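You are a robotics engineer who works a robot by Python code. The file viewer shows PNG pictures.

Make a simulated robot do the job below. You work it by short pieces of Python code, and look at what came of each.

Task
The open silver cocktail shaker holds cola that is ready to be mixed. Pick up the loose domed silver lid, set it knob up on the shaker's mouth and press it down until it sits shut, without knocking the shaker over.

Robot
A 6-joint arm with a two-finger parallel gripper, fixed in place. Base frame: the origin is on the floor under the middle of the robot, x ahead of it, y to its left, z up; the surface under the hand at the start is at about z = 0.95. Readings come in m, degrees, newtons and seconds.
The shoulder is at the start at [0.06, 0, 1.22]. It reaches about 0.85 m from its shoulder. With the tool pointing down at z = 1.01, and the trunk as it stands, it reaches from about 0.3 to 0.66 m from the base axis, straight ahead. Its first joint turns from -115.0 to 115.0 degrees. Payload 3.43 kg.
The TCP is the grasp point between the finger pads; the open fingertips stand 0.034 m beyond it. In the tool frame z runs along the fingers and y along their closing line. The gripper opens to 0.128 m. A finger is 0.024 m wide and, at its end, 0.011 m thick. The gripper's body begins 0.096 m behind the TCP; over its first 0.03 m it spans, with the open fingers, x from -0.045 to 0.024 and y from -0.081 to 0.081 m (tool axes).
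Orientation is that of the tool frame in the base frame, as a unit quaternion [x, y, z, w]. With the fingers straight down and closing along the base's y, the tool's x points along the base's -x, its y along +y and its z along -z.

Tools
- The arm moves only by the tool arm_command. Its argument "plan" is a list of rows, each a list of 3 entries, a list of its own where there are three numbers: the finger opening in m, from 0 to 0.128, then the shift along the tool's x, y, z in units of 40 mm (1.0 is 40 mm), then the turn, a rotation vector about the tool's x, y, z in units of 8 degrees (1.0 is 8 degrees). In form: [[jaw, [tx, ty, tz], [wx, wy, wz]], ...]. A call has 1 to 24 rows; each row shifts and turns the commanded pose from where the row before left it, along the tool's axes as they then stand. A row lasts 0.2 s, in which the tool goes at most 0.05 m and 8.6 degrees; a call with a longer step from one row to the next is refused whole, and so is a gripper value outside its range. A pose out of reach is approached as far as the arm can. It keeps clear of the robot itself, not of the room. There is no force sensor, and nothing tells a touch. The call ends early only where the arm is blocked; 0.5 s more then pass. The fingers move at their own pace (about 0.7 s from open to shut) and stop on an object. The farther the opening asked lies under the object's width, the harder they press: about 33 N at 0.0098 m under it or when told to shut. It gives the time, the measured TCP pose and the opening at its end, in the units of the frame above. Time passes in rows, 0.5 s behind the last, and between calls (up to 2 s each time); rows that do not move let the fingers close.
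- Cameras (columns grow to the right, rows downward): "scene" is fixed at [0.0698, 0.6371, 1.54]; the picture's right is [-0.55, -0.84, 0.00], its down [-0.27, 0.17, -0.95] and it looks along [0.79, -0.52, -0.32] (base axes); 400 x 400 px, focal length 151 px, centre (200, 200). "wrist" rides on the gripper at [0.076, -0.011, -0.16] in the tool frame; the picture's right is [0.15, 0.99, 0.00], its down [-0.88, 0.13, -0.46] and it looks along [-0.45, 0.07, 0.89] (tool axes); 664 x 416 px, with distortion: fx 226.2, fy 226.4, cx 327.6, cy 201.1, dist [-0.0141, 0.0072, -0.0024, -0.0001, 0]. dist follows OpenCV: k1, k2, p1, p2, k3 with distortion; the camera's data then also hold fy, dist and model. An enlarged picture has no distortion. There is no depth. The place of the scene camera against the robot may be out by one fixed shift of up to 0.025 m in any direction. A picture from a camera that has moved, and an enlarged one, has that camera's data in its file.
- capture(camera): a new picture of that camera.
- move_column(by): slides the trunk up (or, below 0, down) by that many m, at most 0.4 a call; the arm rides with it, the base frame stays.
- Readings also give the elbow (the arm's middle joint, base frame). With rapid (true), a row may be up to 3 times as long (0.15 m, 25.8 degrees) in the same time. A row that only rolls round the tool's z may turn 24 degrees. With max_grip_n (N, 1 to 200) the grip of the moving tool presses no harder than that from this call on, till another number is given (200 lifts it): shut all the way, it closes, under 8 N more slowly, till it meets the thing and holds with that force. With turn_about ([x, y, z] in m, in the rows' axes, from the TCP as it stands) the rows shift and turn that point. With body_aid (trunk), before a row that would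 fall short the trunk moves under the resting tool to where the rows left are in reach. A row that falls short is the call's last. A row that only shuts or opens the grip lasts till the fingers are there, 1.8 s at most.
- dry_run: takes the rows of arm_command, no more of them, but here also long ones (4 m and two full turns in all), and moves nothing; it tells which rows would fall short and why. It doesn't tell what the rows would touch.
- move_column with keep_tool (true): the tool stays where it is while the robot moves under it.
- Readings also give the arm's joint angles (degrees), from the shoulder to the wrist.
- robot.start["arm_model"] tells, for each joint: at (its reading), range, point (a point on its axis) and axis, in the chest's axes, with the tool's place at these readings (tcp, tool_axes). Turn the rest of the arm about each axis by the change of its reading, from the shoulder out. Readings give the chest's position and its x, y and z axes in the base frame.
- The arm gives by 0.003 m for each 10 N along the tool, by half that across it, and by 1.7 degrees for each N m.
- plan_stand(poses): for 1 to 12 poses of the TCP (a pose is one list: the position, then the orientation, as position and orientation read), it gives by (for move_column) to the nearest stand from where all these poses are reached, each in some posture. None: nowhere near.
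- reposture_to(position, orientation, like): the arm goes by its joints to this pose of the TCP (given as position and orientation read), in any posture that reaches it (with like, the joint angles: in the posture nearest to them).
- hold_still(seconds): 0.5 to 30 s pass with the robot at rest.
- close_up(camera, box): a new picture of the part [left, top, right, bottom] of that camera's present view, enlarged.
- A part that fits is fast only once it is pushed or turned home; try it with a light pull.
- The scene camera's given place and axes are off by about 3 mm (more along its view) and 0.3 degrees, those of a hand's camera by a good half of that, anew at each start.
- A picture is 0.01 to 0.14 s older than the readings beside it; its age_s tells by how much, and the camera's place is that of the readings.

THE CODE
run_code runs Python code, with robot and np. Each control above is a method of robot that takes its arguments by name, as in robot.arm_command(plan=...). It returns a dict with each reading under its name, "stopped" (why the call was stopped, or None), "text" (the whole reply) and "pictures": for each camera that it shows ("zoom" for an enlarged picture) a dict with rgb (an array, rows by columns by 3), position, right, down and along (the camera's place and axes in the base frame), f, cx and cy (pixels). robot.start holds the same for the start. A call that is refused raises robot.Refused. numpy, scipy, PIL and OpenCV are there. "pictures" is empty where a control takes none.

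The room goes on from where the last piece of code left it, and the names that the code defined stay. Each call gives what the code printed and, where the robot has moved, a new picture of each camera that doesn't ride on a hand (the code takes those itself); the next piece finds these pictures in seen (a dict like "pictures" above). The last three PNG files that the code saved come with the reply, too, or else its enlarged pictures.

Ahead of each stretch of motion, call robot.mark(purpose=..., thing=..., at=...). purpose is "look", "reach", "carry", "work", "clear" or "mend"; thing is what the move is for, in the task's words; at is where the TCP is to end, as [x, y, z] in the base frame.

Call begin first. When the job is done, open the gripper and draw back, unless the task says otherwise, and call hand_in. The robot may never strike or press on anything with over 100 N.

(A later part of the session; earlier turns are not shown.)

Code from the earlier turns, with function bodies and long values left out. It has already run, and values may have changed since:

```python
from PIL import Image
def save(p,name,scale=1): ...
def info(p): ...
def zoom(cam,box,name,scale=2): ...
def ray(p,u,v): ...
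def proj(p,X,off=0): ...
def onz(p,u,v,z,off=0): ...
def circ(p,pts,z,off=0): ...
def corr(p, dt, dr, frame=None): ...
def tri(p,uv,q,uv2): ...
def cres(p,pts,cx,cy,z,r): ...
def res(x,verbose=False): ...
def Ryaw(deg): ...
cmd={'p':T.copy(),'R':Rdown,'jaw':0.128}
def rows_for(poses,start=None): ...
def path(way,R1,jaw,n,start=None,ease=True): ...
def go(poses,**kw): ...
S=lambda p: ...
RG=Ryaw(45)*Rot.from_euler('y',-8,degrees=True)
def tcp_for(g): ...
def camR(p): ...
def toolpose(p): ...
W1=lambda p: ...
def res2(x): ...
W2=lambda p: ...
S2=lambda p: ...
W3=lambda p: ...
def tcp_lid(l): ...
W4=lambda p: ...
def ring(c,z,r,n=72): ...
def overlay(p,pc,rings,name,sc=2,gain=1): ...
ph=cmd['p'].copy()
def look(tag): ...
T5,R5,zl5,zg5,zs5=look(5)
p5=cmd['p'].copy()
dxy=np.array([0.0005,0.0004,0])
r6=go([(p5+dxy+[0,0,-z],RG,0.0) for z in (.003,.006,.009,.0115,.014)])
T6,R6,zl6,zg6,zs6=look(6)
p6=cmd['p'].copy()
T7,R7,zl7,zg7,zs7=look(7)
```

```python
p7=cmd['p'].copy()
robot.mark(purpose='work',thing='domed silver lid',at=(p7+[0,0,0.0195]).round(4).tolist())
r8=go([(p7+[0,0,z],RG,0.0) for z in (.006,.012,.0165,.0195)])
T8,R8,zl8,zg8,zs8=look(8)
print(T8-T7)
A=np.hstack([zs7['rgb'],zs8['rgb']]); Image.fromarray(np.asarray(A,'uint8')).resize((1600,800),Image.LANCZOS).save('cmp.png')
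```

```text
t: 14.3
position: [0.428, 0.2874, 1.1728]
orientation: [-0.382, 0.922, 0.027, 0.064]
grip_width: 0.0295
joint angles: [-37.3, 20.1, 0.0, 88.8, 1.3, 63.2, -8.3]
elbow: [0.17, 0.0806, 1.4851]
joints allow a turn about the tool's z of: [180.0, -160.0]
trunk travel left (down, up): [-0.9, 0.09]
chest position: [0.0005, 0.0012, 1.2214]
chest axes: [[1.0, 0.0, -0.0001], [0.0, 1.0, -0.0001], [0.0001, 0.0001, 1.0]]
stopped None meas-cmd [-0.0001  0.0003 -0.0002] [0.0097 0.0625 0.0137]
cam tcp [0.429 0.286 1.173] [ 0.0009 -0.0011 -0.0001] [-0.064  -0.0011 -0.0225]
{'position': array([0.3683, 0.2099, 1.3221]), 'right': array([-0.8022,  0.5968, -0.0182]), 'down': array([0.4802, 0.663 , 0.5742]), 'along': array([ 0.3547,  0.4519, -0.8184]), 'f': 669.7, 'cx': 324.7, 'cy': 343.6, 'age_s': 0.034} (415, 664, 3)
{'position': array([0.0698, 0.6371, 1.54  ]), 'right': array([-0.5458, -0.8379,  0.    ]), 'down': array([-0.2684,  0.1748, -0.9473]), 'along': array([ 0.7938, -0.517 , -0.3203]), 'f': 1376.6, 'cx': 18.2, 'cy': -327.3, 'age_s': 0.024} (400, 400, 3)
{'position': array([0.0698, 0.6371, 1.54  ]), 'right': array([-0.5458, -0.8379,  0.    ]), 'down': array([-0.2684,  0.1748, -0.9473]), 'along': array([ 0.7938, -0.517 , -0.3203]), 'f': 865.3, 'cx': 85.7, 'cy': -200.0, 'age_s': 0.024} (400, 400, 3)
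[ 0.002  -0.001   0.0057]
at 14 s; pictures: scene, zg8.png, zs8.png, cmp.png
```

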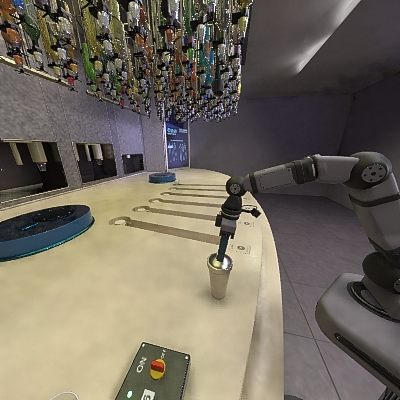

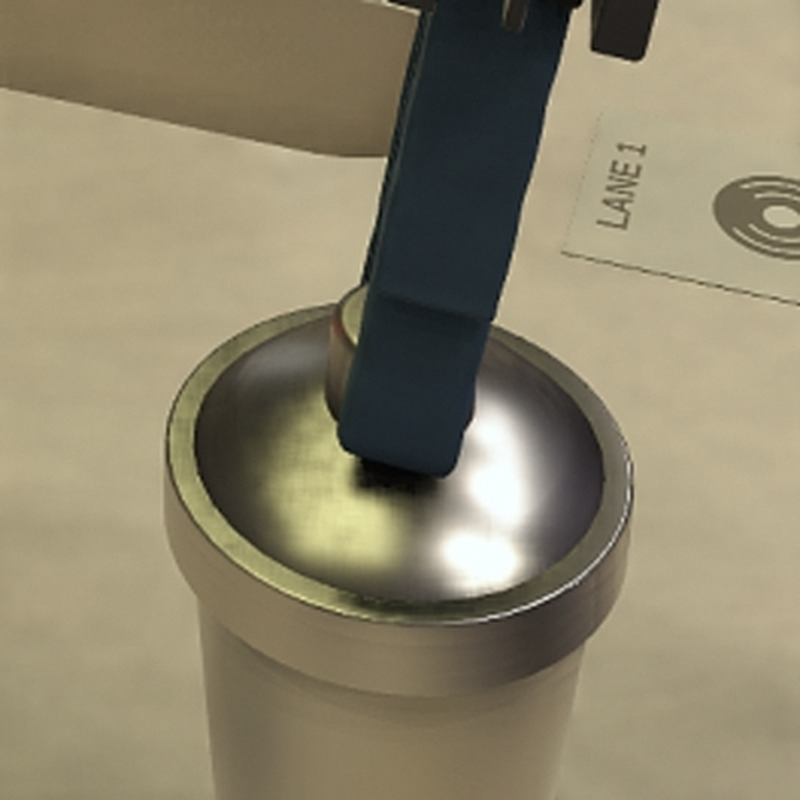

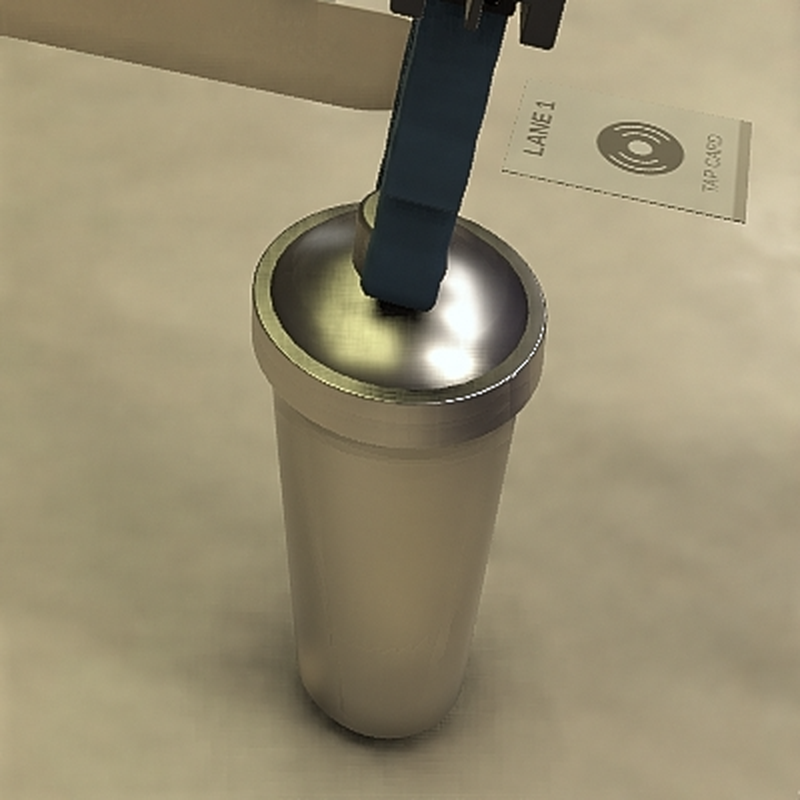

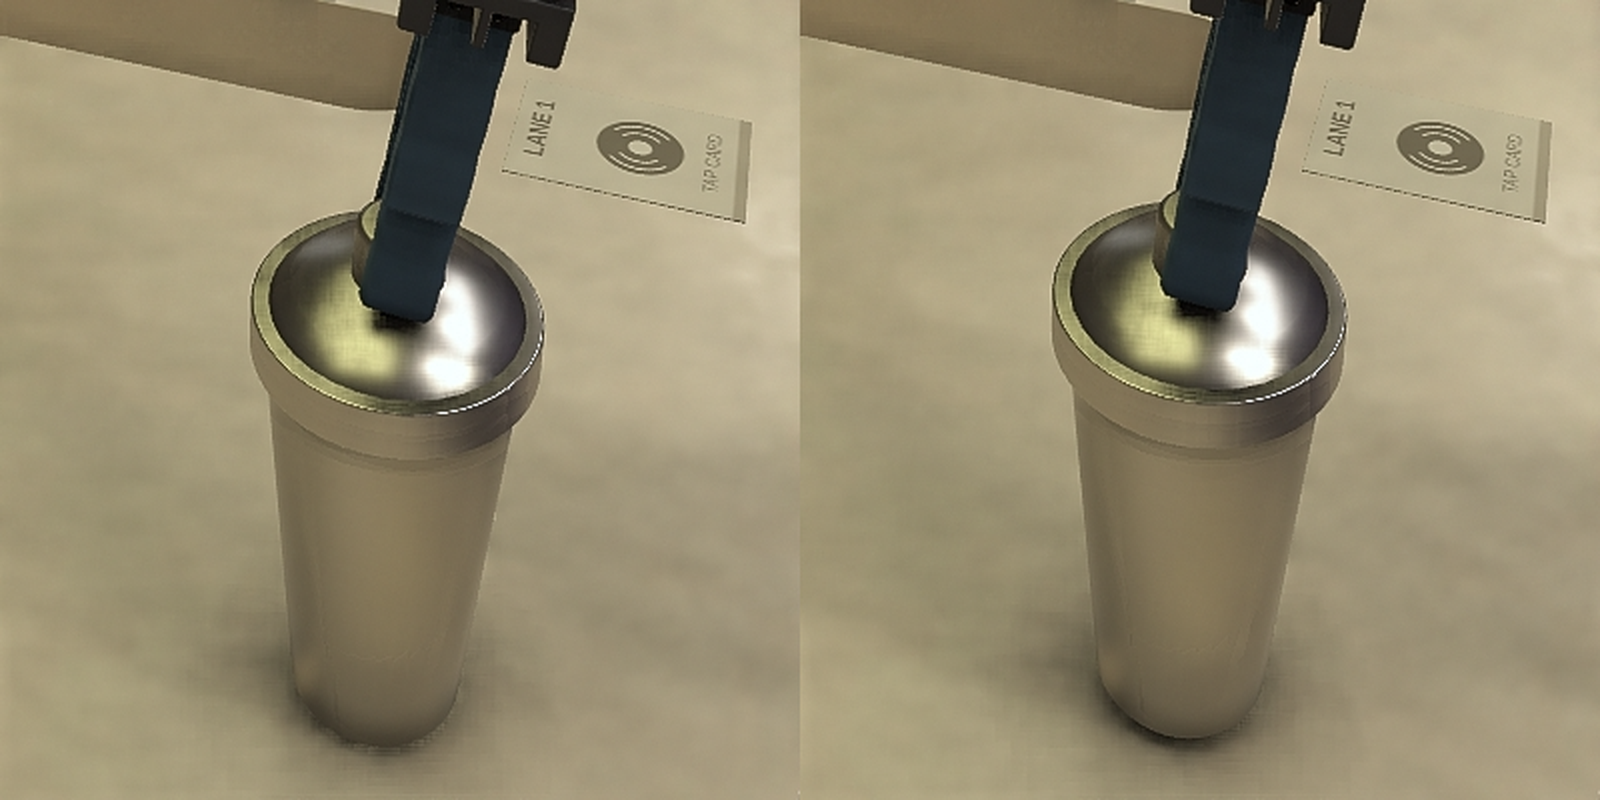

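```python
p8=cmd['p'].copy(); pd=p8+[0,0,-0.006]
robot.mark(purpose='carry',thing='cocktail shaker with its lid',at=pd.round(4).tolist())
r9=go([(p8+[0,0,-0.0035],RG,0.0),(pd,RG,0.0)])
pe=pd+np.array([-0.025,-0.025,0.11])
robot.mark(purpose='clear',thing='domed silver lid',at=pe.round(4).tolist())
st={'p':pd,'R':RG,'jaw':0.07}
r10=go([(pd,RG,0.07)]+path([pd+[-0.002,-0.002,0.04],pe],RG,0.11,6,start=st))
T9,R9,zl9,zg9,zs9=look(9)
```

```text
t: 14.9
position: [0.4285, 0.2885, 1.1694]
orientation: [-0.382, 0.922, 0.027, 0.065]
grip_width: 0.0295
joint angles: [-37.5, 20.2, 0.0, 89.4, 1.2, 62.3, -8.0]
elbow: [0.1663, 0.0846, 1.4884]
joints allow a turn about the tool's z of: [180.0, -160.0]
trunk travel left (down, up): [-0.9, 0.09]
chest position: [0.0003, 0.001, 1.2216]
chest axes: [[1.0, 0.0, 0.0001], [0.0, 1.0, 0.0001], [-0.0001, -0.0001, 1.0]]
stopped None meas-cmd [0.0004 0.0014 0.0024] [ 0.0535 -0.0431  0.0106]
t: 17.1
position: [0.4042, 0.2638, 1.2785]
orientation: [-0.383, 0.921, 0.027, 0.066]
grip_width: 0.1094
joint angles: [-36.7, 11.9, 0.0, 80.2, 1.0, 79.9, -8.5]
elbow: [0.1389, 0.0581, 1.5029]
joints allow a turn about the tool's z of: [180.0, -160.0]
trunk travel left (down, up): [-0.9, 0.09]
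chest position: [0.0005, 0.0012, 1.2215]
chest axes: [[1.0, 0.0, -0.0001], [0.0, 1.0, -0.0001], [0.0001, 0.0001, 1.0]]
stopped None meas-cmd [0.0011 0.0017 0.0015] [ 0.0929 -0.1592  0.1569]
cam tcp [0.4049 0.2626 1.2772] [0.0018 0.0006 0.0002] [-0.1393 -0.2623  0.003 ]
{'position': array([0.3435, 0.1867, 1.4262]), 'right': array([-0.8024,  0.5964, -0.0226]), 'down': array([0.4773, 0.664 , 0.5755]), 'along': array([ 0.3583,  0.451 , -0.8174]), 'f': 669.7, 'cx': 324.7, 'cy': 343.6, 'age_s': 0.044} (415, 664, 3)
{'position': array([0.0698, 0.6371, 1.54  ]), 'right': array([-0.5458, -0.8379,  0.    ]), 'down': array([-0.2684,  0.1748, -0.9473]), 'along': array([ 0.7938, -0.517 , -0.3203]), 'f': 1376.6, 'cx': 18.2, 'cy': -327.3, 'age_s': 0.034} (400, 400, 3)
{'position': array([0.0698, 0.6371, 1.54  ]), 'right': array([-0.5458, -0.8379,  0.    ]), 'down': array([-0.2684,  0.1748, -0.9473]), 'along': array([ 0.7938, -0.517 , -0.3203]), 'f': 865.3, 'cx': 85.7, 'cy': -200.0, 'age_s': 0.034} (400, 400, 3)
at 17 s; pictures: scene, zl9.png, zg9.png, zs9.png
```

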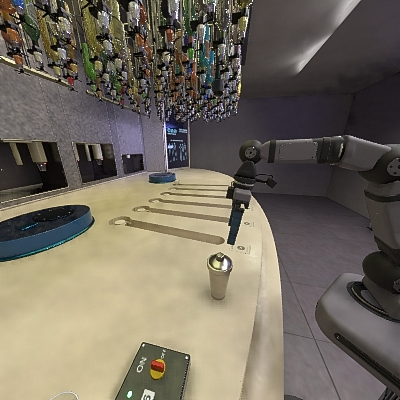

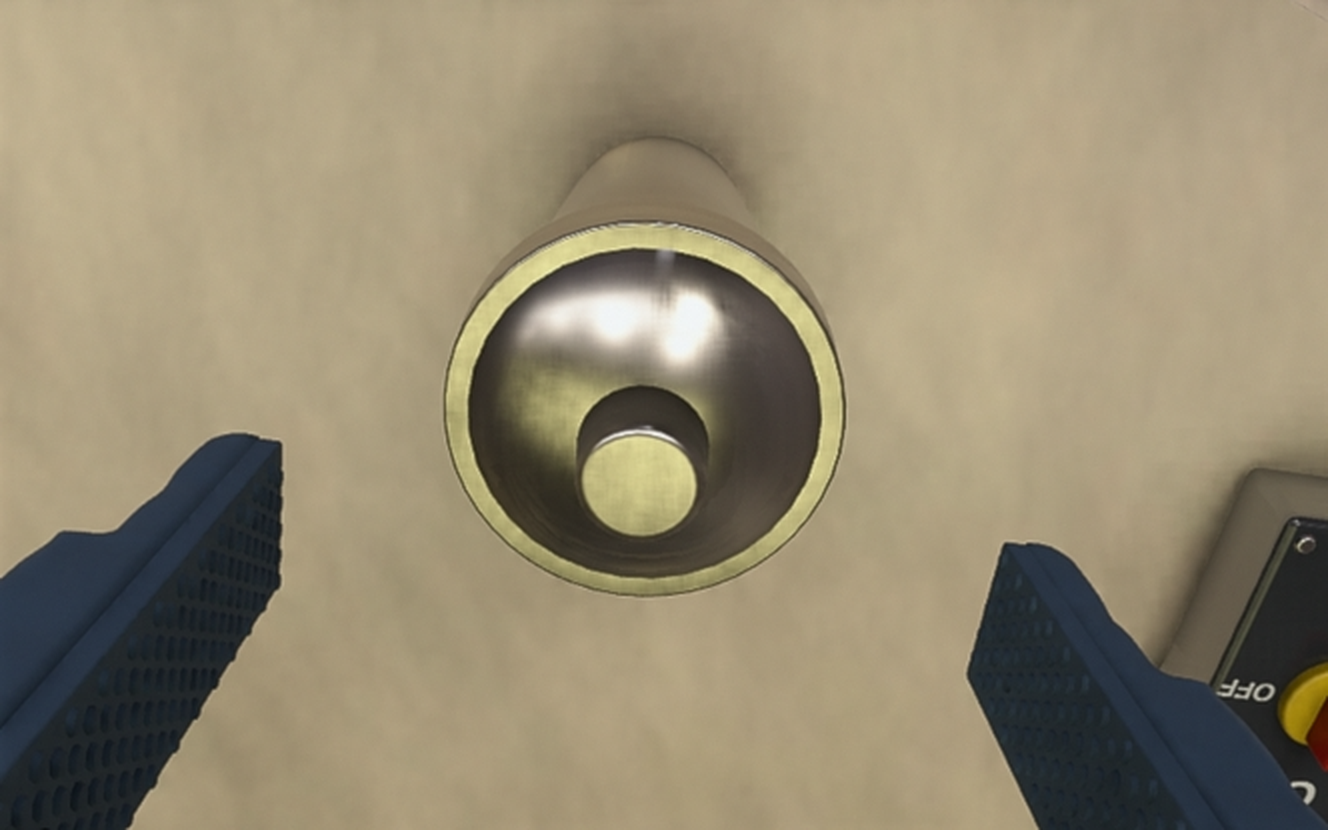

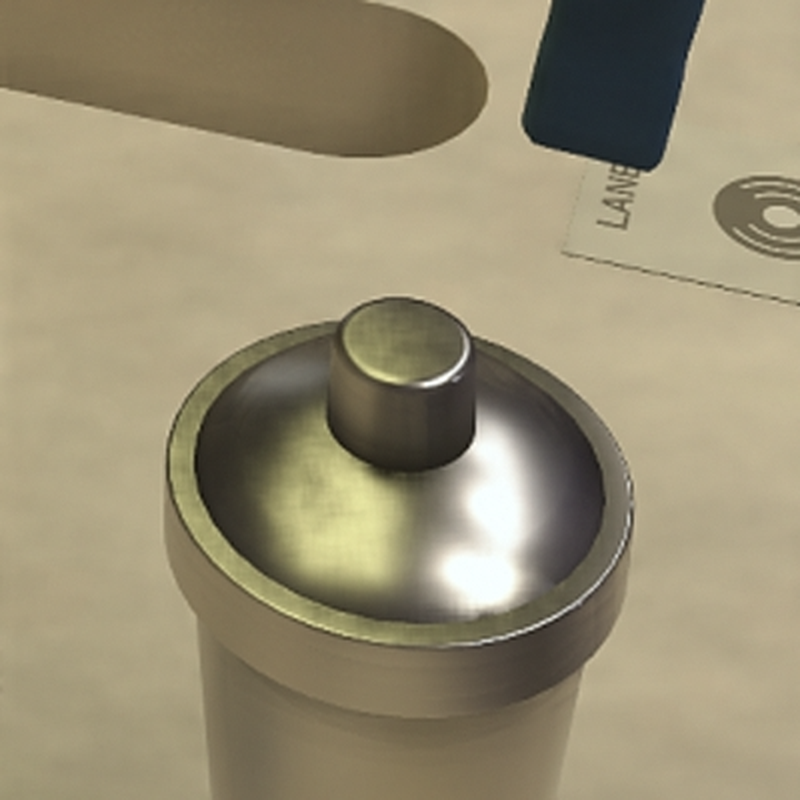

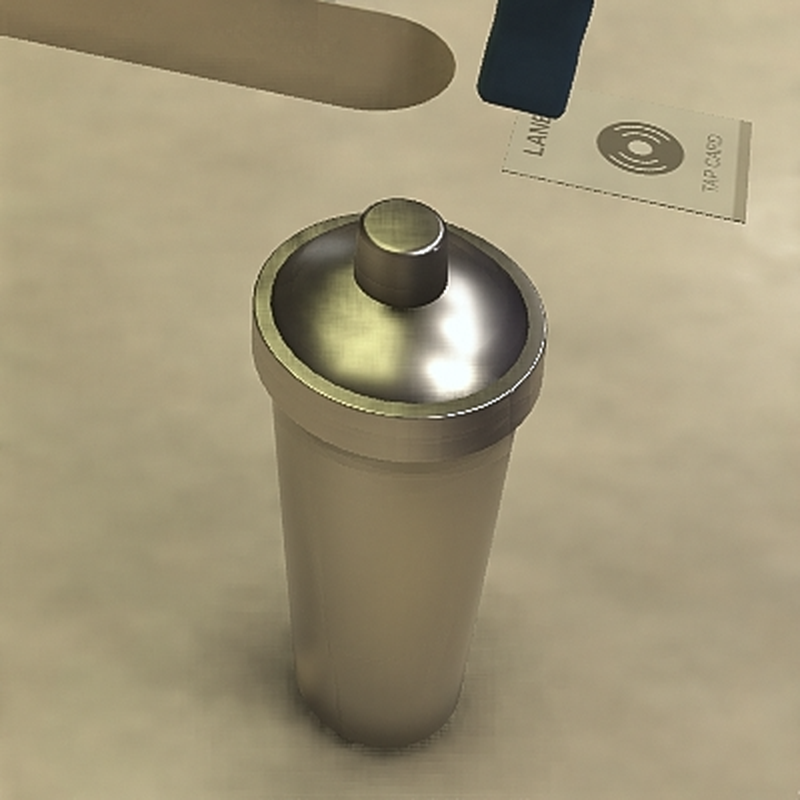

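Request:
hand_in()

```text
Handed in.
```

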